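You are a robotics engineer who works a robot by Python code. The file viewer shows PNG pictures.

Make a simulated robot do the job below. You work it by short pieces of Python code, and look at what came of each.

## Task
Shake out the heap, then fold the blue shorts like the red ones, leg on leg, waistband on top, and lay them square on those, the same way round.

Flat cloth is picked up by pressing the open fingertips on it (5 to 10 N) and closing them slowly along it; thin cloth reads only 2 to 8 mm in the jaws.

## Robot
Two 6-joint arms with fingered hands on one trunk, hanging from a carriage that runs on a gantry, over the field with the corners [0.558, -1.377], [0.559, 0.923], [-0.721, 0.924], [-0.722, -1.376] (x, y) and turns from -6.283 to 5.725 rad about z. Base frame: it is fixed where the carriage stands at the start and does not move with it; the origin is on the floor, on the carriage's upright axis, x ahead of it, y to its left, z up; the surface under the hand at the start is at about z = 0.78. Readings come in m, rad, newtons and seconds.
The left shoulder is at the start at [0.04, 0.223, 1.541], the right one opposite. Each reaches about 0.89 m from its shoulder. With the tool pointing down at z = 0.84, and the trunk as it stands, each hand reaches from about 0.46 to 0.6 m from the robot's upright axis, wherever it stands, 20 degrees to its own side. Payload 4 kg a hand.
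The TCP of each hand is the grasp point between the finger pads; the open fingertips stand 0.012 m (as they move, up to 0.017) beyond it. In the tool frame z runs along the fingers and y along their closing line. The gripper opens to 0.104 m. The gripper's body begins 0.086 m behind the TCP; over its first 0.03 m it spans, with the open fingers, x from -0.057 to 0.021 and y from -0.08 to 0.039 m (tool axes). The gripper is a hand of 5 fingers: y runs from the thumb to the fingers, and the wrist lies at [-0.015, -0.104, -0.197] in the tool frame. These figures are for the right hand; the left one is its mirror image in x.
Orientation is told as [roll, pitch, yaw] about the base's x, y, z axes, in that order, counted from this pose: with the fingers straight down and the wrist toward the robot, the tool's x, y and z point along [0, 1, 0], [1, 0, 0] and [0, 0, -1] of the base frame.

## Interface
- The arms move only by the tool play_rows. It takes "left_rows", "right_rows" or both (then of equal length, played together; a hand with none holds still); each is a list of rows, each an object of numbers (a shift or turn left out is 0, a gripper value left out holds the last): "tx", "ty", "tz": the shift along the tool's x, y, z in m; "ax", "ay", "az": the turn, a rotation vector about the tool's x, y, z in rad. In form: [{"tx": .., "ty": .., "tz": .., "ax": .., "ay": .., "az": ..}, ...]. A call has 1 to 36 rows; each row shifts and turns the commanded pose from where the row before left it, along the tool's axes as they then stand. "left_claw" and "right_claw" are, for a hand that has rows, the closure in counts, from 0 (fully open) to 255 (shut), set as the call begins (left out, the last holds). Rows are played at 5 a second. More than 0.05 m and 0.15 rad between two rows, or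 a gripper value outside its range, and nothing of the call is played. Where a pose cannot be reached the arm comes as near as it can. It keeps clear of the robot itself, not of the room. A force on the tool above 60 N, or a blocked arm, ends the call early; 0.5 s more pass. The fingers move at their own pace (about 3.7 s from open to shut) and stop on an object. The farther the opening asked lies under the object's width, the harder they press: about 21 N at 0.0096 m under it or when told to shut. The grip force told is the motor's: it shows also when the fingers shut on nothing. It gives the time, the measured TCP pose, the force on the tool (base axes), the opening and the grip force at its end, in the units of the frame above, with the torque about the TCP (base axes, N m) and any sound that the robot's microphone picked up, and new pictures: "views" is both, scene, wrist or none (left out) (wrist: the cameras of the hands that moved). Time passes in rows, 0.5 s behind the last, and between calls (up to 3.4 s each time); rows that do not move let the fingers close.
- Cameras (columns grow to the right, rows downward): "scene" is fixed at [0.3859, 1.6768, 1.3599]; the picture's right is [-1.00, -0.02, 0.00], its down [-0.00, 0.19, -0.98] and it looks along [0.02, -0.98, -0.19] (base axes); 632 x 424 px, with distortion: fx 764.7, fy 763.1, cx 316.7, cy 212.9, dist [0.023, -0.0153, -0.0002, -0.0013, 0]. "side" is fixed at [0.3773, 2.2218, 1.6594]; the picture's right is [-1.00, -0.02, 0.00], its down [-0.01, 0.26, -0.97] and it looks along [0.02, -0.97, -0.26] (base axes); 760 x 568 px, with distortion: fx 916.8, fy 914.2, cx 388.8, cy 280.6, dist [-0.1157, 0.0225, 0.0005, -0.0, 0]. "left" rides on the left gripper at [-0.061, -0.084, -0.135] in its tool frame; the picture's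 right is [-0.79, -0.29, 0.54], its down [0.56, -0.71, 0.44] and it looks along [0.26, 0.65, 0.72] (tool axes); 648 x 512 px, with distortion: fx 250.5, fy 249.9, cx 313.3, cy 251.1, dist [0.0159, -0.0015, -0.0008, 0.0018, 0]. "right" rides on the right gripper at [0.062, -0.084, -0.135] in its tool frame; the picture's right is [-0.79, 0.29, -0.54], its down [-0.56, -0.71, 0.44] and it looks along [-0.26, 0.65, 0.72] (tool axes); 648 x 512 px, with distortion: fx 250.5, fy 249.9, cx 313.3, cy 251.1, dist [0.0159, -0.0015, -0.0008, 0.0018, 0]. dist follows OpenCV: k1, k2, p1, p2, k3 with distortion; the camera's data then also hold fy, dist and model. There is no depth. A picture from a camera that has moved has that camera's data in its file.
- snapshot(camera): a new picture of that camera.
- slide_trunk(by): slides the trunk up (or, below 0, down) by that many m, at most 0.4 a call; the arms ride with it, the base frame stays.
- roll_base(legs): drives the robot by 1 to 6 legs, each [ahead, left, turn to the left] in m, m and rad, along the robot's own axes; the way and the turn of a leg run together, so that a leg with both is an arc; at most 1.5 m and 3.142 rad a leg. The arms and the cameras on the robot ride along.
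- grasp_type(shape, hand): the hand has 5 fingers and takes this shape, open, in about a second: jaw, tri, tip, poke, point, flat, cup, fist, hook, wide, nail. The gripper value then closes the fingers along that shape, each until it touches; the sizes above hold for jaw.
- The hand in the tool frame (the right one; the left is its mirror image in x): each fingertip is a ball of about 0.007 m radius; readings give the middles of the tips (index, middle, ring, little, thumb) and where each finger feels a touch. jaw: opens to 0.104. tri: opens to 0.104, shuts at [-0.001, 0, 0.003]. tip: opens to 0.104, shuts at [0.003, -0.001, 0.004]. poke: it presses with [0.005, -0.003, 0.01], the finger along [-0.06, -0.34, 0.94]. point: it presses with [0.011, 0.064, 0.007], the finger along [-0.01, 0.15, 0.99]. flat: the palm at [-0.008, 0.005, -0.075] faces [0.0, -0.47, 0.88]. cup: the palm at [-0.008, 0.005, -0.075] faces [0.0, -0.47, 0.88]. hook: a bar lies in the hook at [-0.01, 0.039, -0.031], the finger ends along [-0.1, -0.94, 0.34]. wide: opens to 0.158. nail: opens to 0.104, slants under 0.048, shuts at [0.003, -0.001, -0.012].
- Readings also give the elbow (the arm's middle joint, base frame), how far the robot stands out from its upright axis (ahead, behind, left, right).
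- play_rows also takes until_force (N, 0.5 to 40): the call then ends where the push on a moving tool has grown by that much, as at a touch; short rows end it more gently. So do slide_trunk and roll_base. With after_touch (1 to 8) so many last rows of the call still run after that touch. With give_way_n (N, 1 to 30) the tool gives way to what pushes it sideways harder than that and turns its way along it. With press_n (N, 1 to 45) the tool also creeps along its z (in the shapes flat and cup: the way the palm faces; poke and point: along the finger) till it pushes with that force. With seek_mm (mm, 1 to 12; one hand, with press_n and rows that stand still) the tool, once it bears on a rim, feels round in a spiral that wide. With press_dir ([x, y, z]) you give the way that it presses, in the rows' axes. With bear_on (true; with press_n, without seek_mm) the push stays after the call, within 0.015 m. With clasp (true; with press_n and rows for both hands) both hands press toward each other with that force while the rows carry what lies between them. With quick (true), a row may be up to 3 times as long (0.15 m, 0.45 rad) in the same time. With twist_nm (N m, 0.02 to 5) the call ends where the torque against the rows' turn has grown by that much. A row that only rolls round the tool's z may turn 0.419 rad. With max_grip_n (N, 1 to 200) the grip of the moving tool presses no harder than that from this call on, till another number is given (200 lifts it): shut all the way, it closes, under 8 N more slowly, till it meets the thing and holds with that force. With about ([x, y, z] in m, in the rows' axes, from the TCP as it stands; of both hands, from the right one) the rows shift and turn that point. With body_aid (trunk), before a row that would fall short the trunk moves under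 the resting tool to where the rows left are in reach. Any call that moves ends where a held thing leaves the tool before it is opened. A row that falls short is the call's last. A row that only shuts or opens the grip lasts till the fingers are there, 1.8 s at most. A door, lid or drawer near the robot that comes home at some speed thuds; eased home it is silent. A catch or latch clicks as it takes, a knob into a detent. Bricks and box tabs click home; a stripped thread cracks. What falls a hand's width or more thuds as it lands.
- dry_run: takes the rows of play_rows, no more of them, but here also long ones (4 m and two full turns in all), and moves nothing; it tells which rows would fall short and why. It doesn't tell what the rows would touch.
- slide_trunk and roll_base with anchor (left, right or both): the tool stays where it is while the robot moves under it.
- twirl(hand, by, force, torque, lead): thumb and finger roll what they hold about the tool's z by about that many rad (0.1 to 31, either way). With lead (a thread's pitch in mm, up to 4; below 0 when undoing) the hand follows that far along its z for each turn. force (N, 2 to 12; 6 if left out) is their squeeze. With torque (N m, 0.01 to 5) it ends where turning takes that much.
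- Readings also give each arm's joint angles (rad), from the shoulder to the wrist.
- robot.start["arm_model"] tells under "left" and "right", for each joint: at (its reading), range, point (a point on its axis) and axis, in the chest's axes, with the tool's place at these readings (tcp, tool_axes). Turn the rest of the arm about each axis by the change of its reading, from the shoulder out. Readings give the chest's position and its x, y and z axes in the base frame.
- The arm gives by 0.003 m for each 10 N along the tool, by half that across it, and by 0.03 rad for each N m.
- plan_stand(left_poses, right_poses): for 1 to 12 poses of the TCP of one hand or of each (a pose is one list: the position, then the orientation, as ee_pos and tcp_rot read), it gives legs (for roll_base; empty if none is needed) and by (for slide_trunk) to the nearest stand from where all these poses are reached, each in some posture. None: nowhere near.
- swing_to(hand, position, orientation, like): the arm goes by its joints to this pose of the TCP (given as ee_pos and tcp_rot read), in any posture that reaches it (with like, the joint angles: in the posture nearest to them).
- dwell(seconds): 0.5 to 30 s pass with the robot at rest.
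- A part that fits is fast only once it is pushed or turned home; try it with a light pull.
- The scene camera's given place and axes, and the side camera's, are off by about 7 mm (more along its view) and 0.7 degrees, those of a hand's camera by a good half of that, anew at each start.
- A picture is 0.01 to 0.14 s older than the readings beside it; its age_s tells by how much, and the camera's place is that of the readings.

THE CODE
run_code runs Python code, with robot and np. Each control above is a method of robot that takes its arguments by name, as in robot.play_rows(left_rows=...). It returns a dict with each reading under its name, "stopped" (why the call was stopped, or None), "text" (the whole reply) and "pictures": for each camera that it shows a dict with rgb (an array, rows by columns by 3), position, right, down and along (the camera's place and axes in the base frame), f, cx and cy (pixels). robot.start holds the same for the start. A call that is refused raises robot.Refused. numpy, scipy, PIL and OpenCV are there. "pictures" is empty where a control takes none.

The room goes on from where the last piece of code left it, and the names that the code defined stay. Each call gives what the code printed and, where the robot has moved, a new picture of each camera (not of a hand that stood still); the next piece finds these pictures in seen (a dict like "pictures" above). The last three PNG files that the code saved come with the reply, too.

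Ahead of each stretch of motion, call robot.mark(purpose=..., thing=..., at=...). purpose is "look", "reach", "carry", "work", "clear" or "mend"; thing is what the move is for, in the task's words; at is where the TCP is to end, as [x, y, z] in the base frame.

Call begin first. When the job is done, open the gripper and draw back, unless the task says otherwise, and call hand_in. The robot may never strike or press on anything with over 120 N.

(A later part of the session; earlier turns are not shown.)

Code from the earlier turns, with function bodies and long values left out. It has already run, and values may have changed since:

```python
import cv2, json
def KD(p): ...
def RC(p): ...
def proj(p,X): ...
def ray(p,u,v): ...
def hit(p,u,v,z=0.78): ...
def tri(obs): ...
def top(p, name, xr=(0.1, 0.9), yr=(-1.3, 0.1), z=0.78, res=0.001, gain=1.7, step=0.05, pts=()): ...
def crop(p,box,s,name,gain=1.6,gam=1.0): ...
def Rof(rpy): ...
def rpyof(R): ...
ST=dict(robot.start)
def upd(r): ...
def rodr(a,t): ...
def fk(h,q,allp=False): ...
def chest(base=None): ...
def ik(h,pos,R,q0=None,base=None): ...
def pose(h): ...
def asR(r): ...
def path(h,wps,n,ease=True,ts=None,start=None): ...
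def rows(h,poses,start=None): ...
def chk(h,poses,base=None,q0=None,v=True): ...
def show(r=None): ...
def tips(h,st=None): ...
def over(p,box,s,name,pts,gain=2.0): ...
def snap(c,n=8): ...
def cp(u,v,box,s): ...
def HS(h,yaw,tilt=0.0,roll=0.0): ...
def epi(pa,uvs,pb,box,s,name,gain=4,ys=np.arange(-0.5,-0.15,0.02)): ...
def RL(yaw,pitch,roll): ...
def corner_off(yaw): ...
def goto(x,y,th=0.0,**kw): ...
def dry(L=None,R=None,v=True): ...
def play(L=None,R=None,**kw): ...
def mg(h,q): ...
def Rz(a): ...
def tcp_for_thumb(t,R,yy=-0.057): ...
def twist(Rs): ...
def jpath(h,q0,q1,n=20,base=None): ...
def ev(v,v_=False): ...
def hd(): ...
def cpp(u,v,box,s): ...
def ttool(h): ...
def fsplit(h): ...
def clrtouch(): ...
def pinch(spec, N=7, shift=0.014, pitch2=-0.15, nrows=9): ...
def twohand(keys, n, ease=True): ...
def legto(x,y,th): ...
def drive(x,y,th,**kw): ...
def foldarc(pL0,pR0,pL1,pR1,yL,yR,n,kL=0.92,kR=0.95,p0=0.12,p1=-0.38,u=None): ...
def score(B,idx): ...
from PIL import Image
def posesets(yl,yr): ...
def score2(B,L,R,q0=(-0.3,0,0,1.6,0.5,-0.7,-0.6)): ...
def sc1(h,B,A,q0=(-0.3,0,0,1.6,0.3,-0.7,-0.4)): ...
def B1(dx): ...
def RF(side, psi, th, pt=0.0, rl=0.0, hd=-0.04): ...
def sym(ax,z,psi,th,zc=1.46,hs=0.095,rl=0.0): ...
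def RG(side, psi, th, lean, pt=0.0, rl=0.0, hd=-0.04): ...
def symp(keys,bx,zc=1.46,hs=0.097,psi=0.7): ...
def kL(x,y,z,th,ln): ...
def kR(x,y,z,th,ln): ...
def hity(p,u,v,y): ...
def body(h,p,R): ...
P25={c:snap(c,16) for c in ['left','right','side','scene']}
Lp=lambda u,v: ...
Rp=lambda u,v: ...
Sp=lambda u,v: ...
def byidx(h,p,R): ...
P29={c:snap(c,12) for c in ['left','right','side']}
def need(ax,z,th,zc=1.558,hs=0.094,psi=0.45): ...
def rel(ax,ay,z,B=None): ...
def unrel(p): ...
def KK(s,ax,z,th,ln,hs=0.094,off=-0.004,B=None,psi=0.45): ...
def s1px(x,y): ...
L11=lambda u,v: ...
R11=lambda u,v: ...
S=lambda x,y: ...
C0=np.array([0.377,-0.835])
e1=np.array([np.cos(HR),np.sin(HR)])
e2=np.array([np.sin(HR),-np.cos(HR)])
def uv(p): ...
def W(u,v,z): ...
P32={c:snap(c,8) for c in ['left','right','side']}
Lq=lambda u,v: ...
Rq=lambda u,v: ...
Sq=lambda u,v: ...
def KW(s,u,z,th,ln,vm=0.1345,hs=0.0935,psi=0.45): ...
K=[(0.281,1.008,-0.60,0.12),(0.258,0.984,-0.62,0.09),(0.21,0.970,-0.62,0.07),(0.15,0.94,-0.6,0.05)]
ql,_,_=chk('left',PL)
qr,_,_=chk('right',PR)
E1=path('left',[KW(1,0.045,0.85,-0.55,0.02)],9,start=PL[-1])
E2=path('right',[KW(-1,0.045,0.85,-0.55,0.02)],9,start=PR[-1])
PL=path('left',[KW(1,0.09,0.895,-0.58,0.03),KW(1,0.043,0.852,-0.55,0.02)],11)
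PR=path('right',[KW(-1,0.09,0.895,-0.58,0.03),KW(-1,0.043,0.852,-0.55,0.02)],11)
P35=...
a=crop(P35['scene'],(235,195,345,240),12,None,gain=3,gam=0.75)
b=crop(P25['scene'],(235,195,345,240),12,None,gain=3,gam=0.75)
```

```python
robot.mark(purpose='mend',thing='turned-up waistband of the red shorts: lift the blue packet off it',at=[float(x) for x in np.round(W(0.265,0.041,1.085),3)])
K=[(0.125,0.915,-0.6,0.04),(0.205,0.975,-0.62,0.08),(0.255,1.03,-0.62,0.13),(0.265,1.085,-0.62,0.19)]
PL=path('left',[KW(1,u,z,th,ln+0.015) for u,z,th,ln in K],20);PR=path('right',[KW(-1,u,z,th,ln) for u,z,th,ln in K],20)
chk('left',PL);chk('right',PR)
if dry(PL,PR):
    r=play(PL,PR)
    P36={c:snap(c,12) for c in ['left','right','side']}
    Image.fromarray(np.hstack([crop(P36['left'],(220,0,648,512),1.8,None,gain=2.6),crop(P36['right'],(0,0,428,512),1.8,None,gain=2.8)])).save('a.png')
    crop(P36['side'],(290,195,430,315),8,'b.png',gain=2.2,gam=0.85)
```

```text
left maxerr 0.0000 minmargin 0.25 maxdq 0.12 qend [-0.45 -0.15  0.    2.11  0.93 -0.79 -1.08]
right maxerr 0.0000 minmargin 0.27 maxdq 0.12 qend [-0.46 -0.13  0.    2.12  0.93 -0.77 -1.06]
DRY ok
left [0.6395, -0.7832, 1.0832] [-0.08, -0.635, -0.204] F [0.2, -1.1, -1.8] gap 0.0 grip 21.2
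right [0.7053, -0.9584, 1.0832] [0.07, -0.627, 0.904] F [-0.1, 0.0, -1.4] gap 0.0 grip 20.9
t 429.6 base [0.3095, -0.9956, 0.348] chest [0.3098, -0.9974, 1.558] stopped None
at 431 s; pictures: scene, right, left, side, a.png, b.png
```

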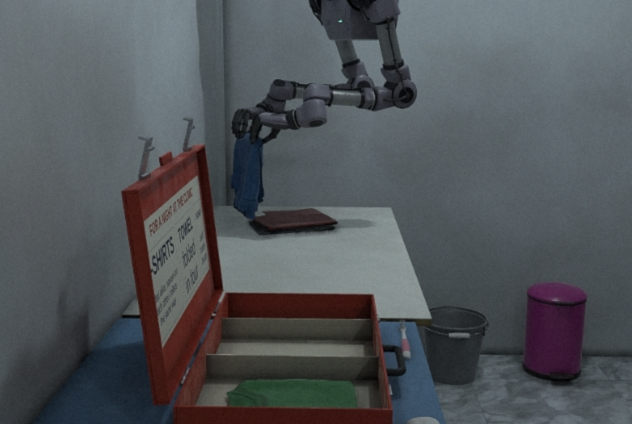

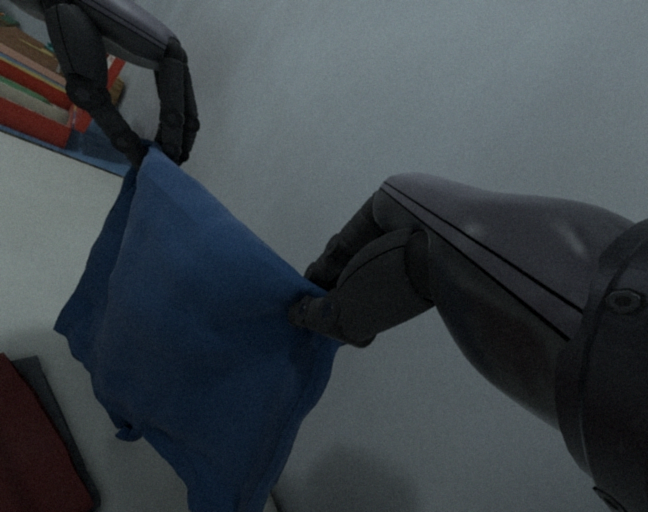

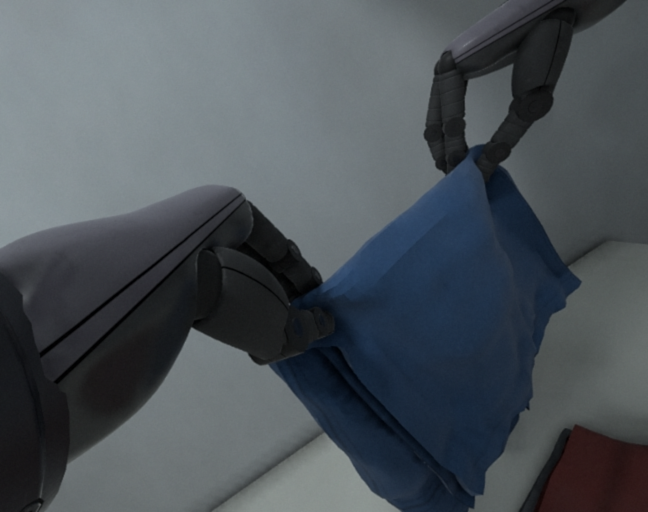

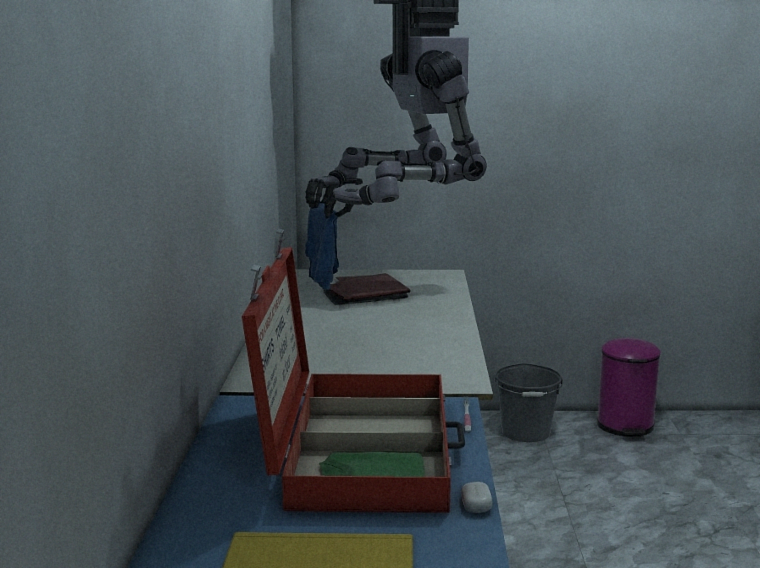

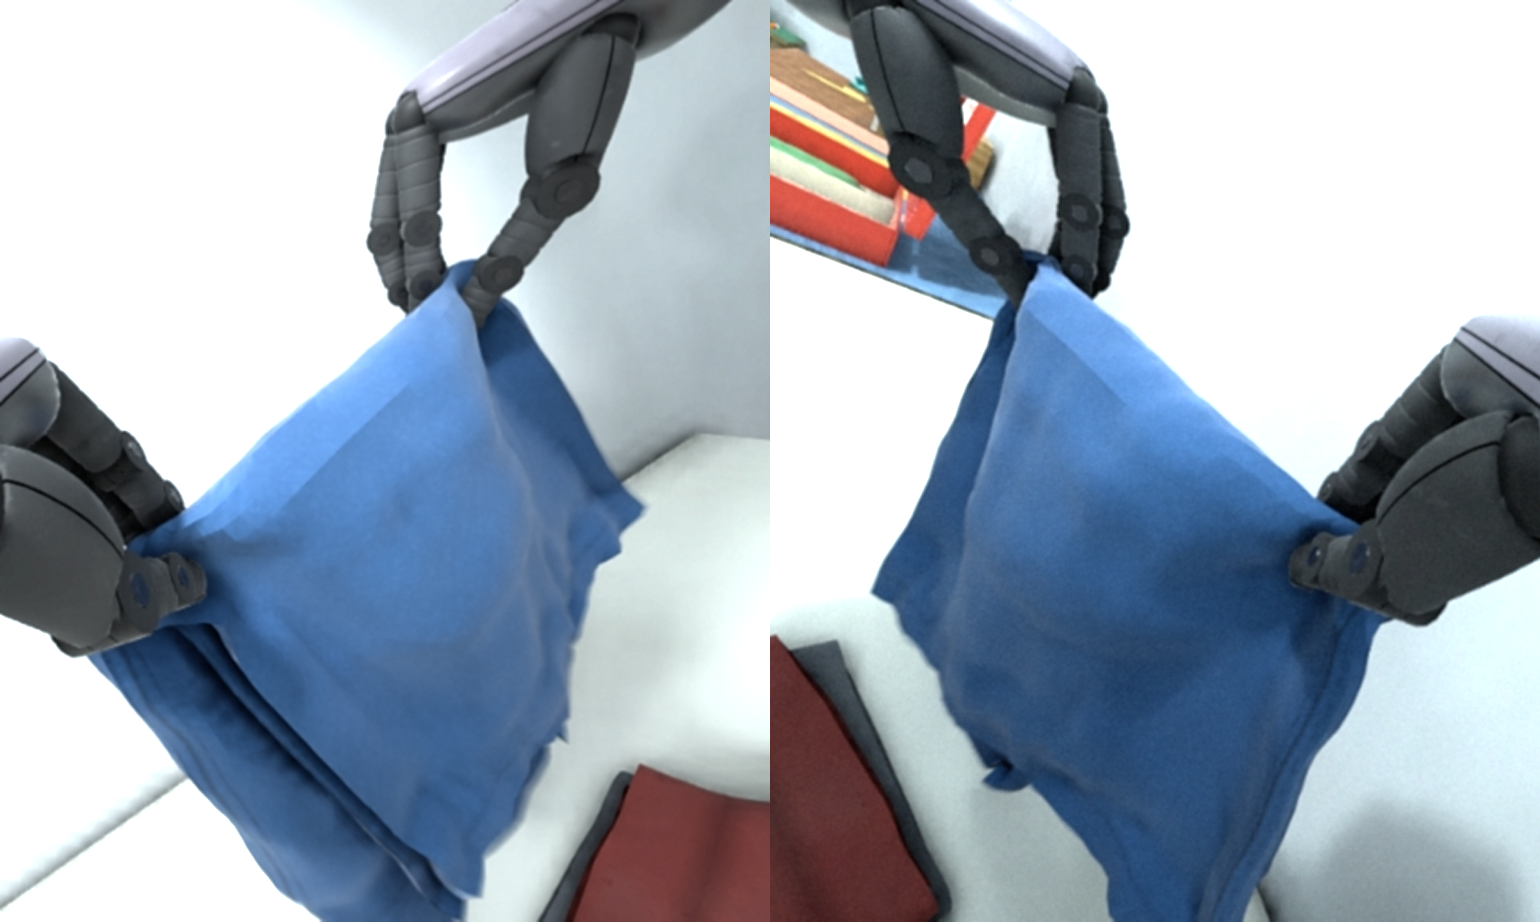

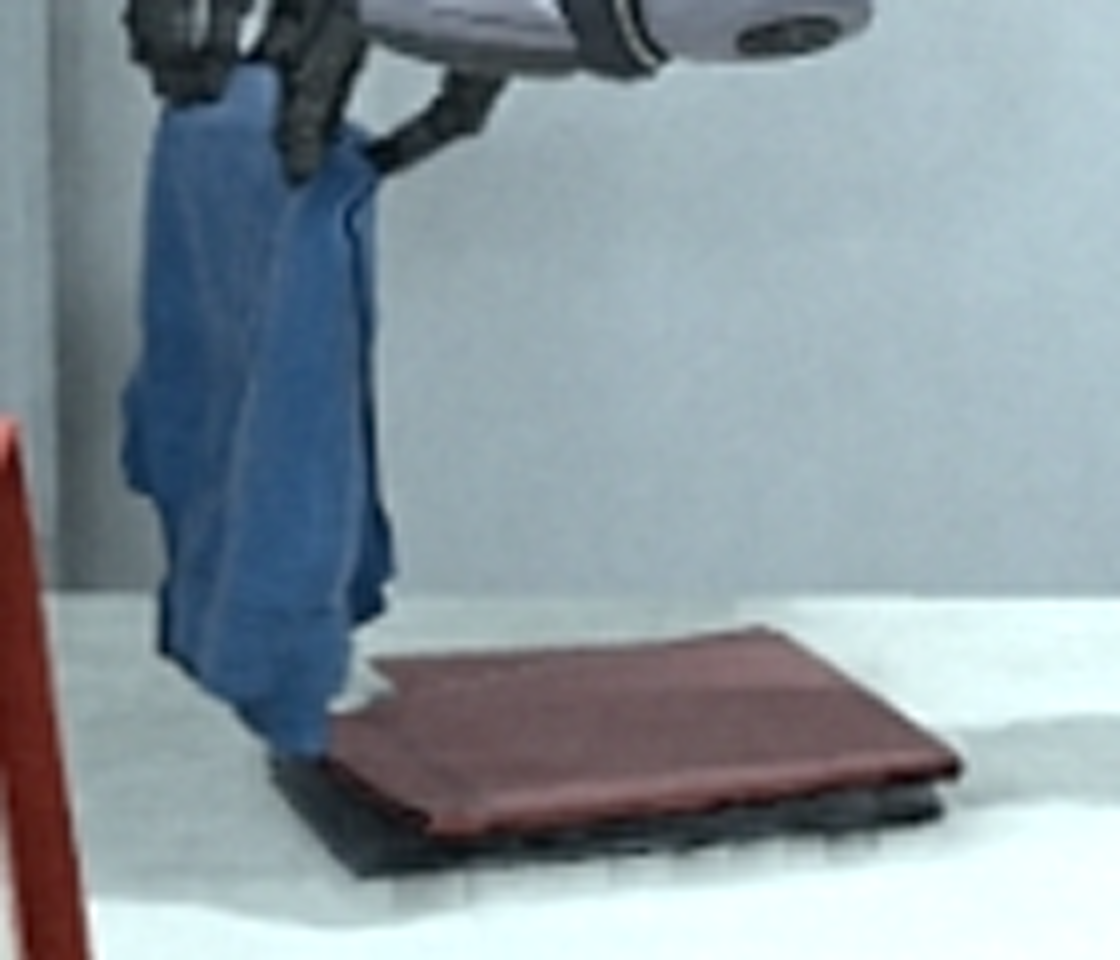

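```python
P36={c:snap(c,24) for c in ['left','right','side','scene']}
a=crop(P36['side'],(310,260,420,312),12,None,gain=2.4,gam=0.8);b=crop(P32['side'],(310,260,420,312),12,None,gain=2.4,gam=0.8)
Image.fromarray(np.vstack([a,b])).save('a.png')
def topuv(p,name,ur=(-0.06,0.34),vr=(-0.06,0.34),z=0.805,res=0.0005,gain=2.4,step=0.05,outline=True):
    us=np.arange(ur[1],ur[0],-res);vs=np.arange(vr[0],vr[1],res)
    U,V=np.meshgrid(us,vs,indexing='ij')
    X=C0[0]+U*e1[0]+V*e2[0];Y=C0[1]+U*e1[1]+V*e2[1]
    q=proj(p,np.stack([X,Y,np.full_like(X,z)],-1)).astype(np.float32)
    im=np.clip(cv2.remap(p['rgb'].astype(np.float32),q[...,0],q[...,1],cv2.INTER_CUBIC)*gain,0,255).astype(np.uint8)
    ov=im.copy()
    for u in np.arange(np.ceil(ur[0]/step)*step,ur[1],step):
        r=int(round((ur[1]-u)/res));cv2.line(ov,(0,r),(im.shape[1],r),(255,255,0),1)
    for v in np.arange(np.ceil(vr[0]/step)*step,vr[1],step):
        c=int(round((v-vr[0])/res));cv2.line(ov,(c,0),(c,im.shape[0]),(255,255,0),1)
    im=cv2.addWeighted(ov,0.2,im,0.8,0)
    for u in np.arange(np.ceil(ur[0]/step)*step,ur[1],step): cv2.putText(im,'%.2f'%u,(2,int(round((ur[1]-u)/res))+4),0,0.4,(255,0,0),1)
    for v in np.arange(np.ceil(vr[0]/step)*step,vr[1],step): cv2.putText(im,'%.2f'%v,(int(round((v-vr[0])/res))-14,12),0,0.4,(255,0,0),1)
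    if outline:
        O=[uv([x,y,0]) for x,y in [(0.377,-0.835),(0.617,-0.743),(0.681,-0.915),(0.645,-0.934),(0.624,-0.962),(0.65,-1.028),(0.644,-1.05),(0.49,-1.088),(0.463,-1.083)]]
        cv2.polylines(im,[np.array([[(o[1]-vr[0])/res,(ur[1]-o[0])/res] for o in O]).astype(np.int32)],True,(0,255,0),1)
    if name: Image.fromarray(im).save(name)
    return im
Image.fromarray(np.hstack([topuv(P36['left'],None),topuv(P36['right'],None)])).save('b.png')
Image.fromarray(np.hstack([crop(P36['left'],(330,230,648,512),2.5,None,gain=2.6),crop(P36['right'],(0,230,318,512),2.5,None,gain=2.8)])).save('c.png')
```

```text
at 432 s; pictures: a.png, b.png, c.png
```

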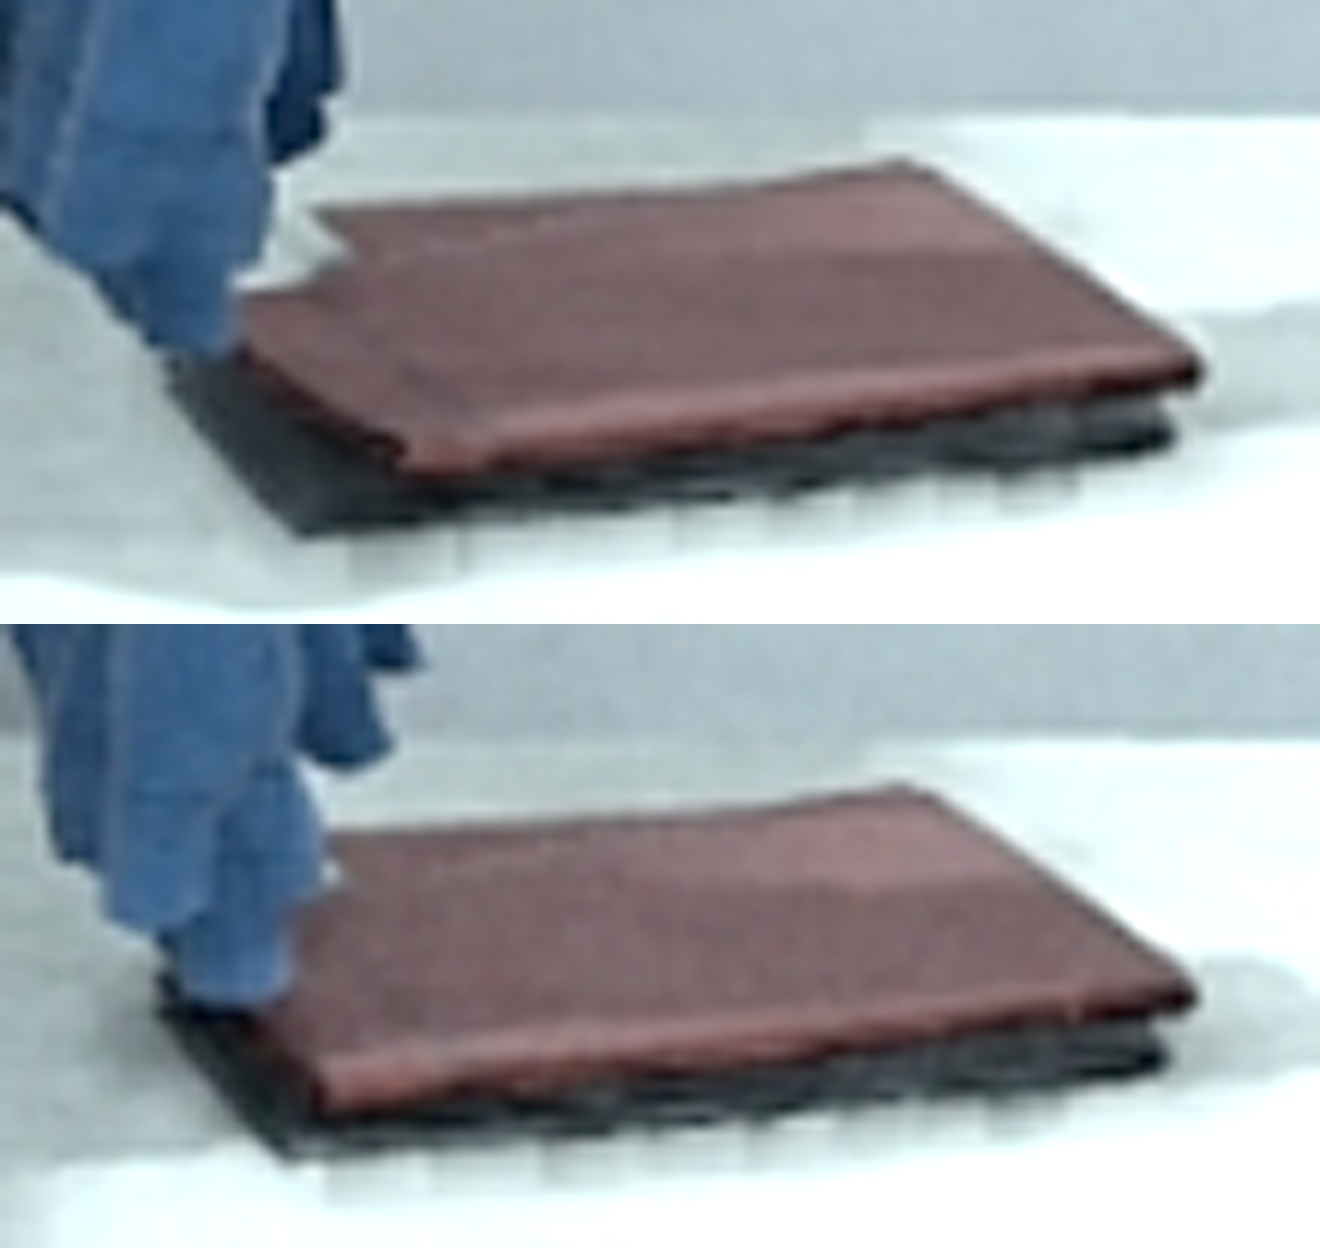

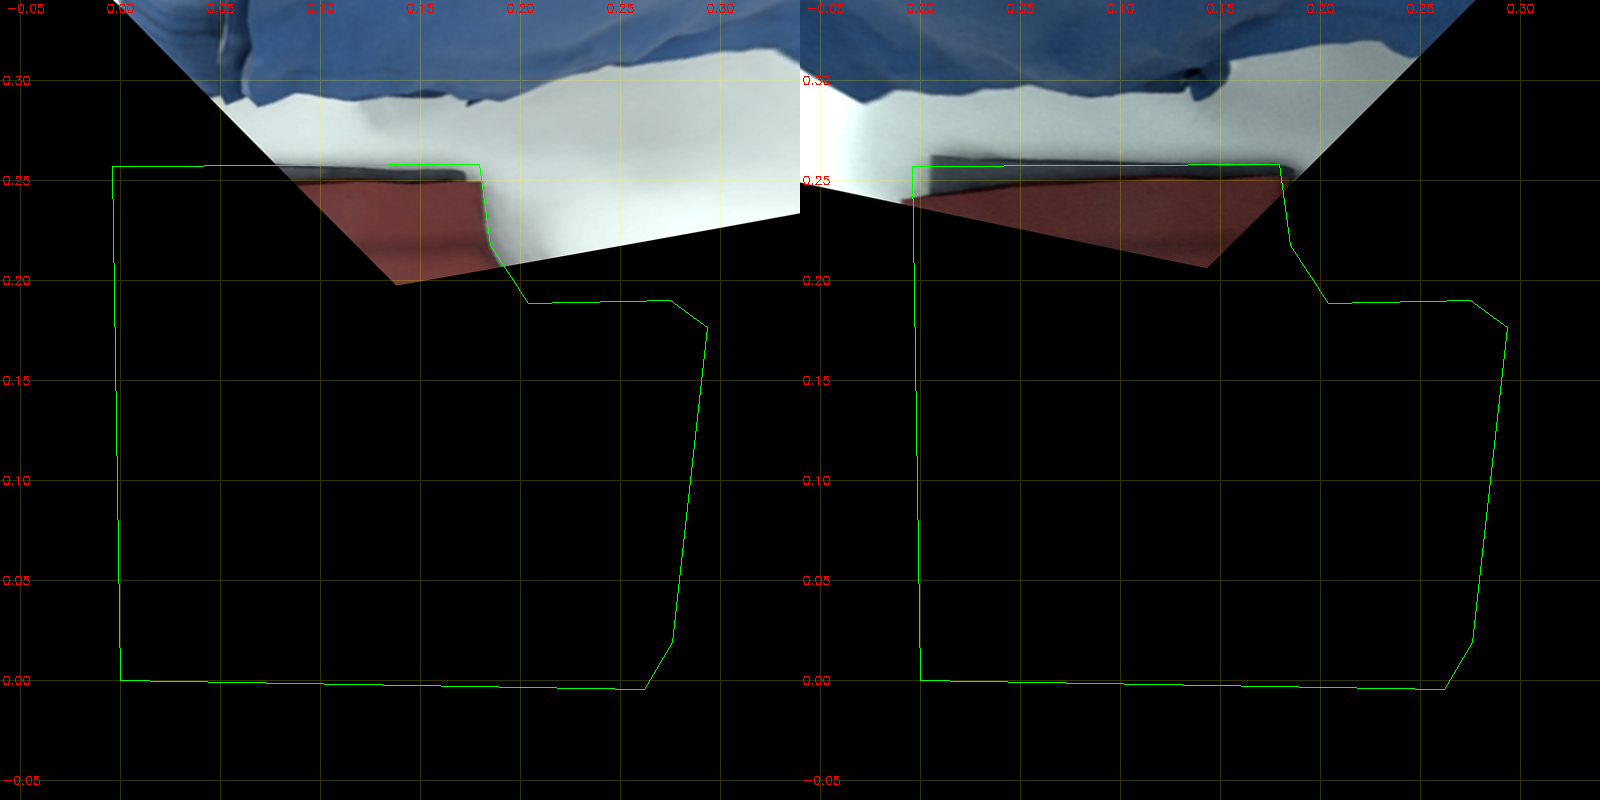

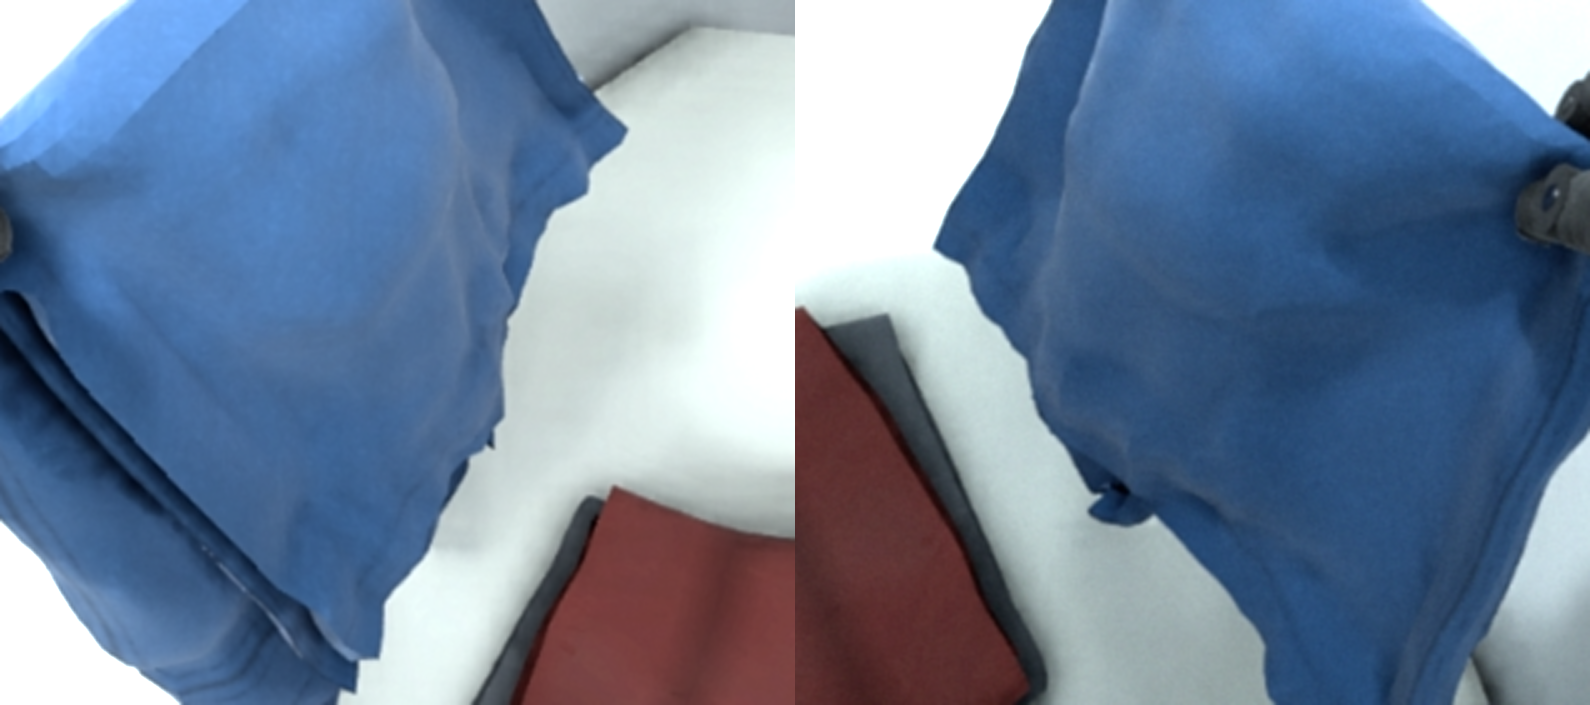

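```python
Lq=lambda u,v:(P36['left'],330+u/2.5,230+v/2.5);Rq=lambda u,v:(P36['right'],(u-795)/2.5,230+v/2.5);Sq=lambda u,v:(P36['side'],310+u/12,260+v/12)
for nm,o in [('top leg inner corner',[Lq(378,657),Rq(935,247),Sq(343,88)]),('other leg inner',[Lq(357,690),Sq(322,140)]),('band outer dog-ear',[Lq(493,447),Rq(1090,512)]),('hem mid',[Lq(430,545),Rq(1032,400)])]:
    X,e=tri(o);print(nm,uv(X),e)
def hitv(p,u,v,vv):
    a=hit(p,u,v,0.0);c=np.array(p['position']);d=a-c
    t=(vv-(c[:2]-C0)@e2)/(d[:2]@e2);return uv(c+t*d)
for vv in (0.0,0.02,0.04): print('tip',hitv(*Sq(205,355),vv),'tipL',hitv(*Sq(150,345),vv+0.03),'outer ply',hitv(*Sq(255,270),vv),hitv(*Sq(100,285),vv))
print('outer corner',hitv(P36['left'],330+627/2.5,230+128/2.5,0.285),'hand',uv(pose('left')[0]))
```

```text
top leg inner corner [0.239 0.051 0.897] [array([-0.8,  0.4]), array([-3.4,  1.2]), array([-0.5, -0.2])]
other leg inner [0.246 0.043 0.883] [array([0.3, 0.5]), array([-0.,  0.])]
band outer dog-ear [0.268 0.154 0.846] [array([-1.9, -1.2]), array([-1.8,  1.4])]
hem mid [0.266 0.103 0.853] [array([-1.6, -1.3]), array([-1.6,  1. ])]
tip [ 0.293 -0.     0.835] tipL [0.301 0.03  0.831] outer ply [ 0.278 -0.     0.859] [ 0.323 -0.     0.858]
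tip [0.287 0.02  0.83 ] tipL [0.295 0.05  0.825] outer ply [0.272 0.02  0.853] [0.317 0.02  0.853]
tip [0.282 0.04  0.824] tipL [0.29 0.07 0.82] outer ply [0.267 0.04  0.847] [0.312 0.04  0.847]
outer corner [0.248 0.285 0.906] hand [0.264 0.042 1.083]
at 432 s; pictures: none, as the robot has not moved
```

```python
UZ=[(0.215,1.068),(0.157,1.002),(0.095,0.938),(0.057,0.896),(0.037,0.871),(0.027,0.858),(0.024,0.852)]
for ths,lns in [([-0.62,-0.62,-0.6,-0.58,-0.56,-0.55,-0.55],[0.19,0.12,0.06,0.03,0.02,0.02,0.02]),([-0.62,-0.58,-0.52,-0.5,-0.5,-0.5,-0.5],[0.19,0.16,0.13,0.1,0.07,0.05,0.04]),([-0.62,-0.55,-0.47,-0.44,-0.46,-0.48,-0.5],[0.19,0.17,0.15,0.12,0.09,0.06,0.04])]:
    q=np.array(ST['left_joint angles']);print()
    for (u,z),th,ln in zip(UZ,ths,lns):
        p,R=KW(1,u,z,th,ln+0.01);q1,e,m=ik('left',p,R,q0=q);print(u,z,'mg %.2f'%mg('left',q1),np.round(q1-q,2));q=q1
```

```text
0.215 1.068 mg 0.05 [-0.14  0.02  0.    0.03  0.12  0.05 -0.13]
0.157 1.002 mg 0.09 [-0.1   0.03  0.   -0.15  0.27  0.15 -0.36]
0.095 0.938 mg 0.15 [-0.04  0.06  0.   -0.21  0.42  0.08 -0.46]
0.057 0.896 mg 0.19 [ 0.02  0.04  0.   -0.2   0.32 -0.02 -0.34]
0.037 0.871 mg 0.20 [ 0.03  0.01  0.   -0.14  0.14 -0.04 -0.15]
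0.027 0.858 mg 0.20 [ 0.02  0.01  0.   -0.08  0.06 -0.03 -0.07]
0.024 0.852 mg 0.21 [ 0.02  0.    0.   -0.04  0.03 -0.02 -0.04]

0.215 1.068 mg 0.05 [-0.14  0.02  0.    0.03  0.12  0.05 -0.13]
0.157 1.002 mg 0.10 [-0.09  0.05  0.   -0.14  0.23  0.11 -0.26]
0.095 0.938 mg 0.15 [-0.04  0.05  0.   -0.19  0.27  0.07 -0.29]
0.057 0.896 mg 0.18 [ 0.01  0.03  0.   -0.18  0.27  0.02 -0.29]
0.037 0.871 mg 0.20 [ 0.02  0.01  0.   -0.14  0.2  -0.01 -0.23]
0.027 0.858 mg 0.20 [ 0.02  0.    0.   -0.08  0.1  -0.01 -0.12]
0.024 0.852 mg 0.20 [ 0.01  0.    0.   -0.04  0.04 -0.01 -0.05]

0.215 1.068 mg 0.05 [-0.14  0.02  0.    0.03  0.12  0.05 -0.13]
0.157 1.002 mg 0.10 [-0.08  0.04  0.   -0.14  0.18  0.09 -0.2 ]
0.095 0.938 mg 0.14 [-0.04  0.04  0.   -0.17  0.21  0.06 -0.22]
0.057 0.896 mg 0.16 [ 0.    0.03  0.   -0.16  0.21  0.04 -0.24]
0.037 0.871 mg 0.19 [ 0.02  0.03  0.   -0.14  0.26 -0.   -0.28]
0.027 0.858 mg 0.20 [ 0.02  0.01  0.   -0.09  0.16 -0.01 -0.19]
0.024 0.852 mg 0.20 [ 0.01  0.    0.   -0.06  0.1  -0.02 -0.12]
at 432 s; pictures: none, as the robot has not moved
```

```python
robot.mark(purpose='carry',thing='folded blue shorts onto the red ones',at=[float(x) for x in np.round(W(0.024,0.041,0.852),3)])
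PL=path('left',[KW(1,0.215,1.068,-0.62,0.20)],5);PR=path('right',[KW(-1,0.215,1.068,-0.62,0.19)],5)
r=play(PL,PR)
P37={c:snap(c,8) for c in ['side']}
a=crop(P37['side'],(290,195,430,315),5,None,gain=2.2,gam=0.85)
p2=snap('side',8);b=crop(p2,(290,195,430,315),5,None,gain=2.2,gam=0.85)
Image.fromarray(np.hstack([a,b])).save('b.png')
```

```text
left [0.5924, -0.7993, 1.0686] [-0.079, -0.635, -0.204] F [0.3, -1.0, -1.6] gap 0.0 grip 20.5
right [0.6575, -0.9751, 1.0678] [0.07, -0.628, 0.902] F [-0.2, 0.3, -1.3] gap 0.0 grip 21.2
t 432.9 base [0.3095, -0.9956, 0.348] chest [0.3097, -0.9974, 1.558] stopped None
at 434 s; pictures: scene, right, left, side, b.png
```

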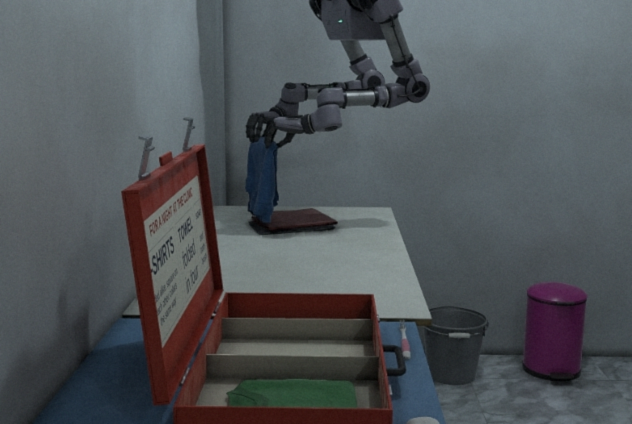

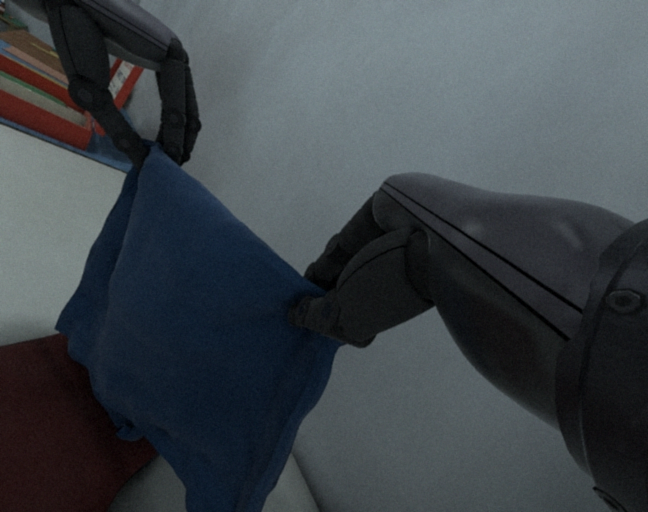

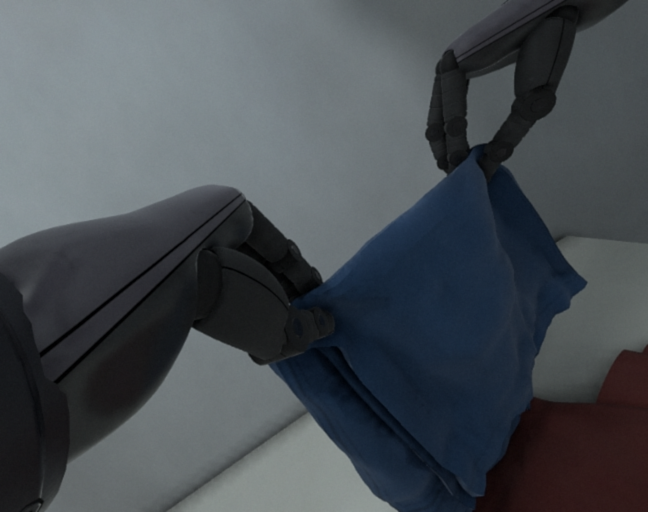

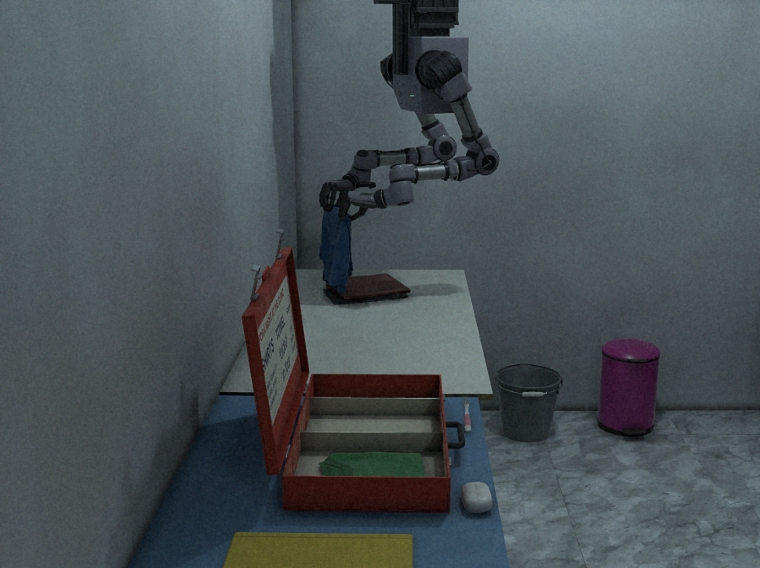

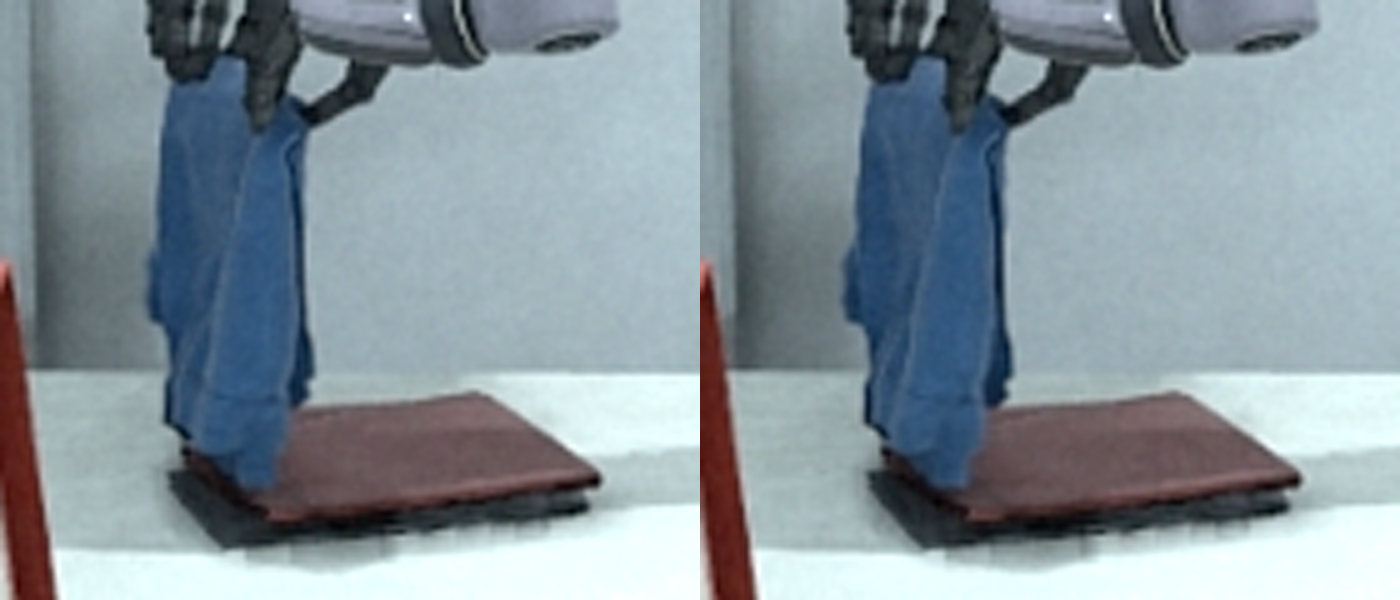

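```python
ths=[-0.58,-0.52,-0.5,-0.5,-0.5,-0.5];lns=[0.16,0.13,0.1,0.07,0.05,0.04]
PL=[KW(1,u,z,th,ln+0.01) for (u,z),th,ln in zip(UZ[1:],ths,lns)];PR=[KW(-1,u,z,th,ln) for (u,z),th,ln in zip(UZ[1:],ths,lns)]
if dry(PL,PR):
    r=play(PL,PR,quick=True)
    print(uv(pose('left')[0]),uv(pose('right')[0]))
    P38={c:snap(c,16) for c in ['left','right','side','scene']}
    Image.fromarray(np.hstack([crop(P38['left'],(220,0,648,512),1.8,None,gain=2.6),crop(P38['right'],(0,0,428,512),1.8,None,gain=2.8)])).save('a.png')
    a=crop(P38['side'],(310,255,420,312),12,None,gain=2.4,gam=0.8);b=crop(P38['scene'],(235,190,345,240),12,None,gain=2.8,gam=0.8)
    Image.fromarray(np.vstack([a,b])).save('b.png')
```

```text
DRY ok
left [0.4133, -0.8641, 0.8517] [-0.019, -0.47, -0.155] F [0.9, -2.7, -0.3] gap 0.0 grip 20.9
right [0.478, -1.0414, 0.8511] [0.012, -0.466, 0.862] F [-0.7, 1.7, -0.2] gap 0.0 grip 21.5
t 435.9 base [0.3095, -0.9956, 0.348] chest [0.3099, -0.9973, 1.5581] stopped None
[0.024 0.04  0.852] [0.024 0.229 0.851]
at 437 s; pictures: scene, right, left, side, a.png, b.png
```

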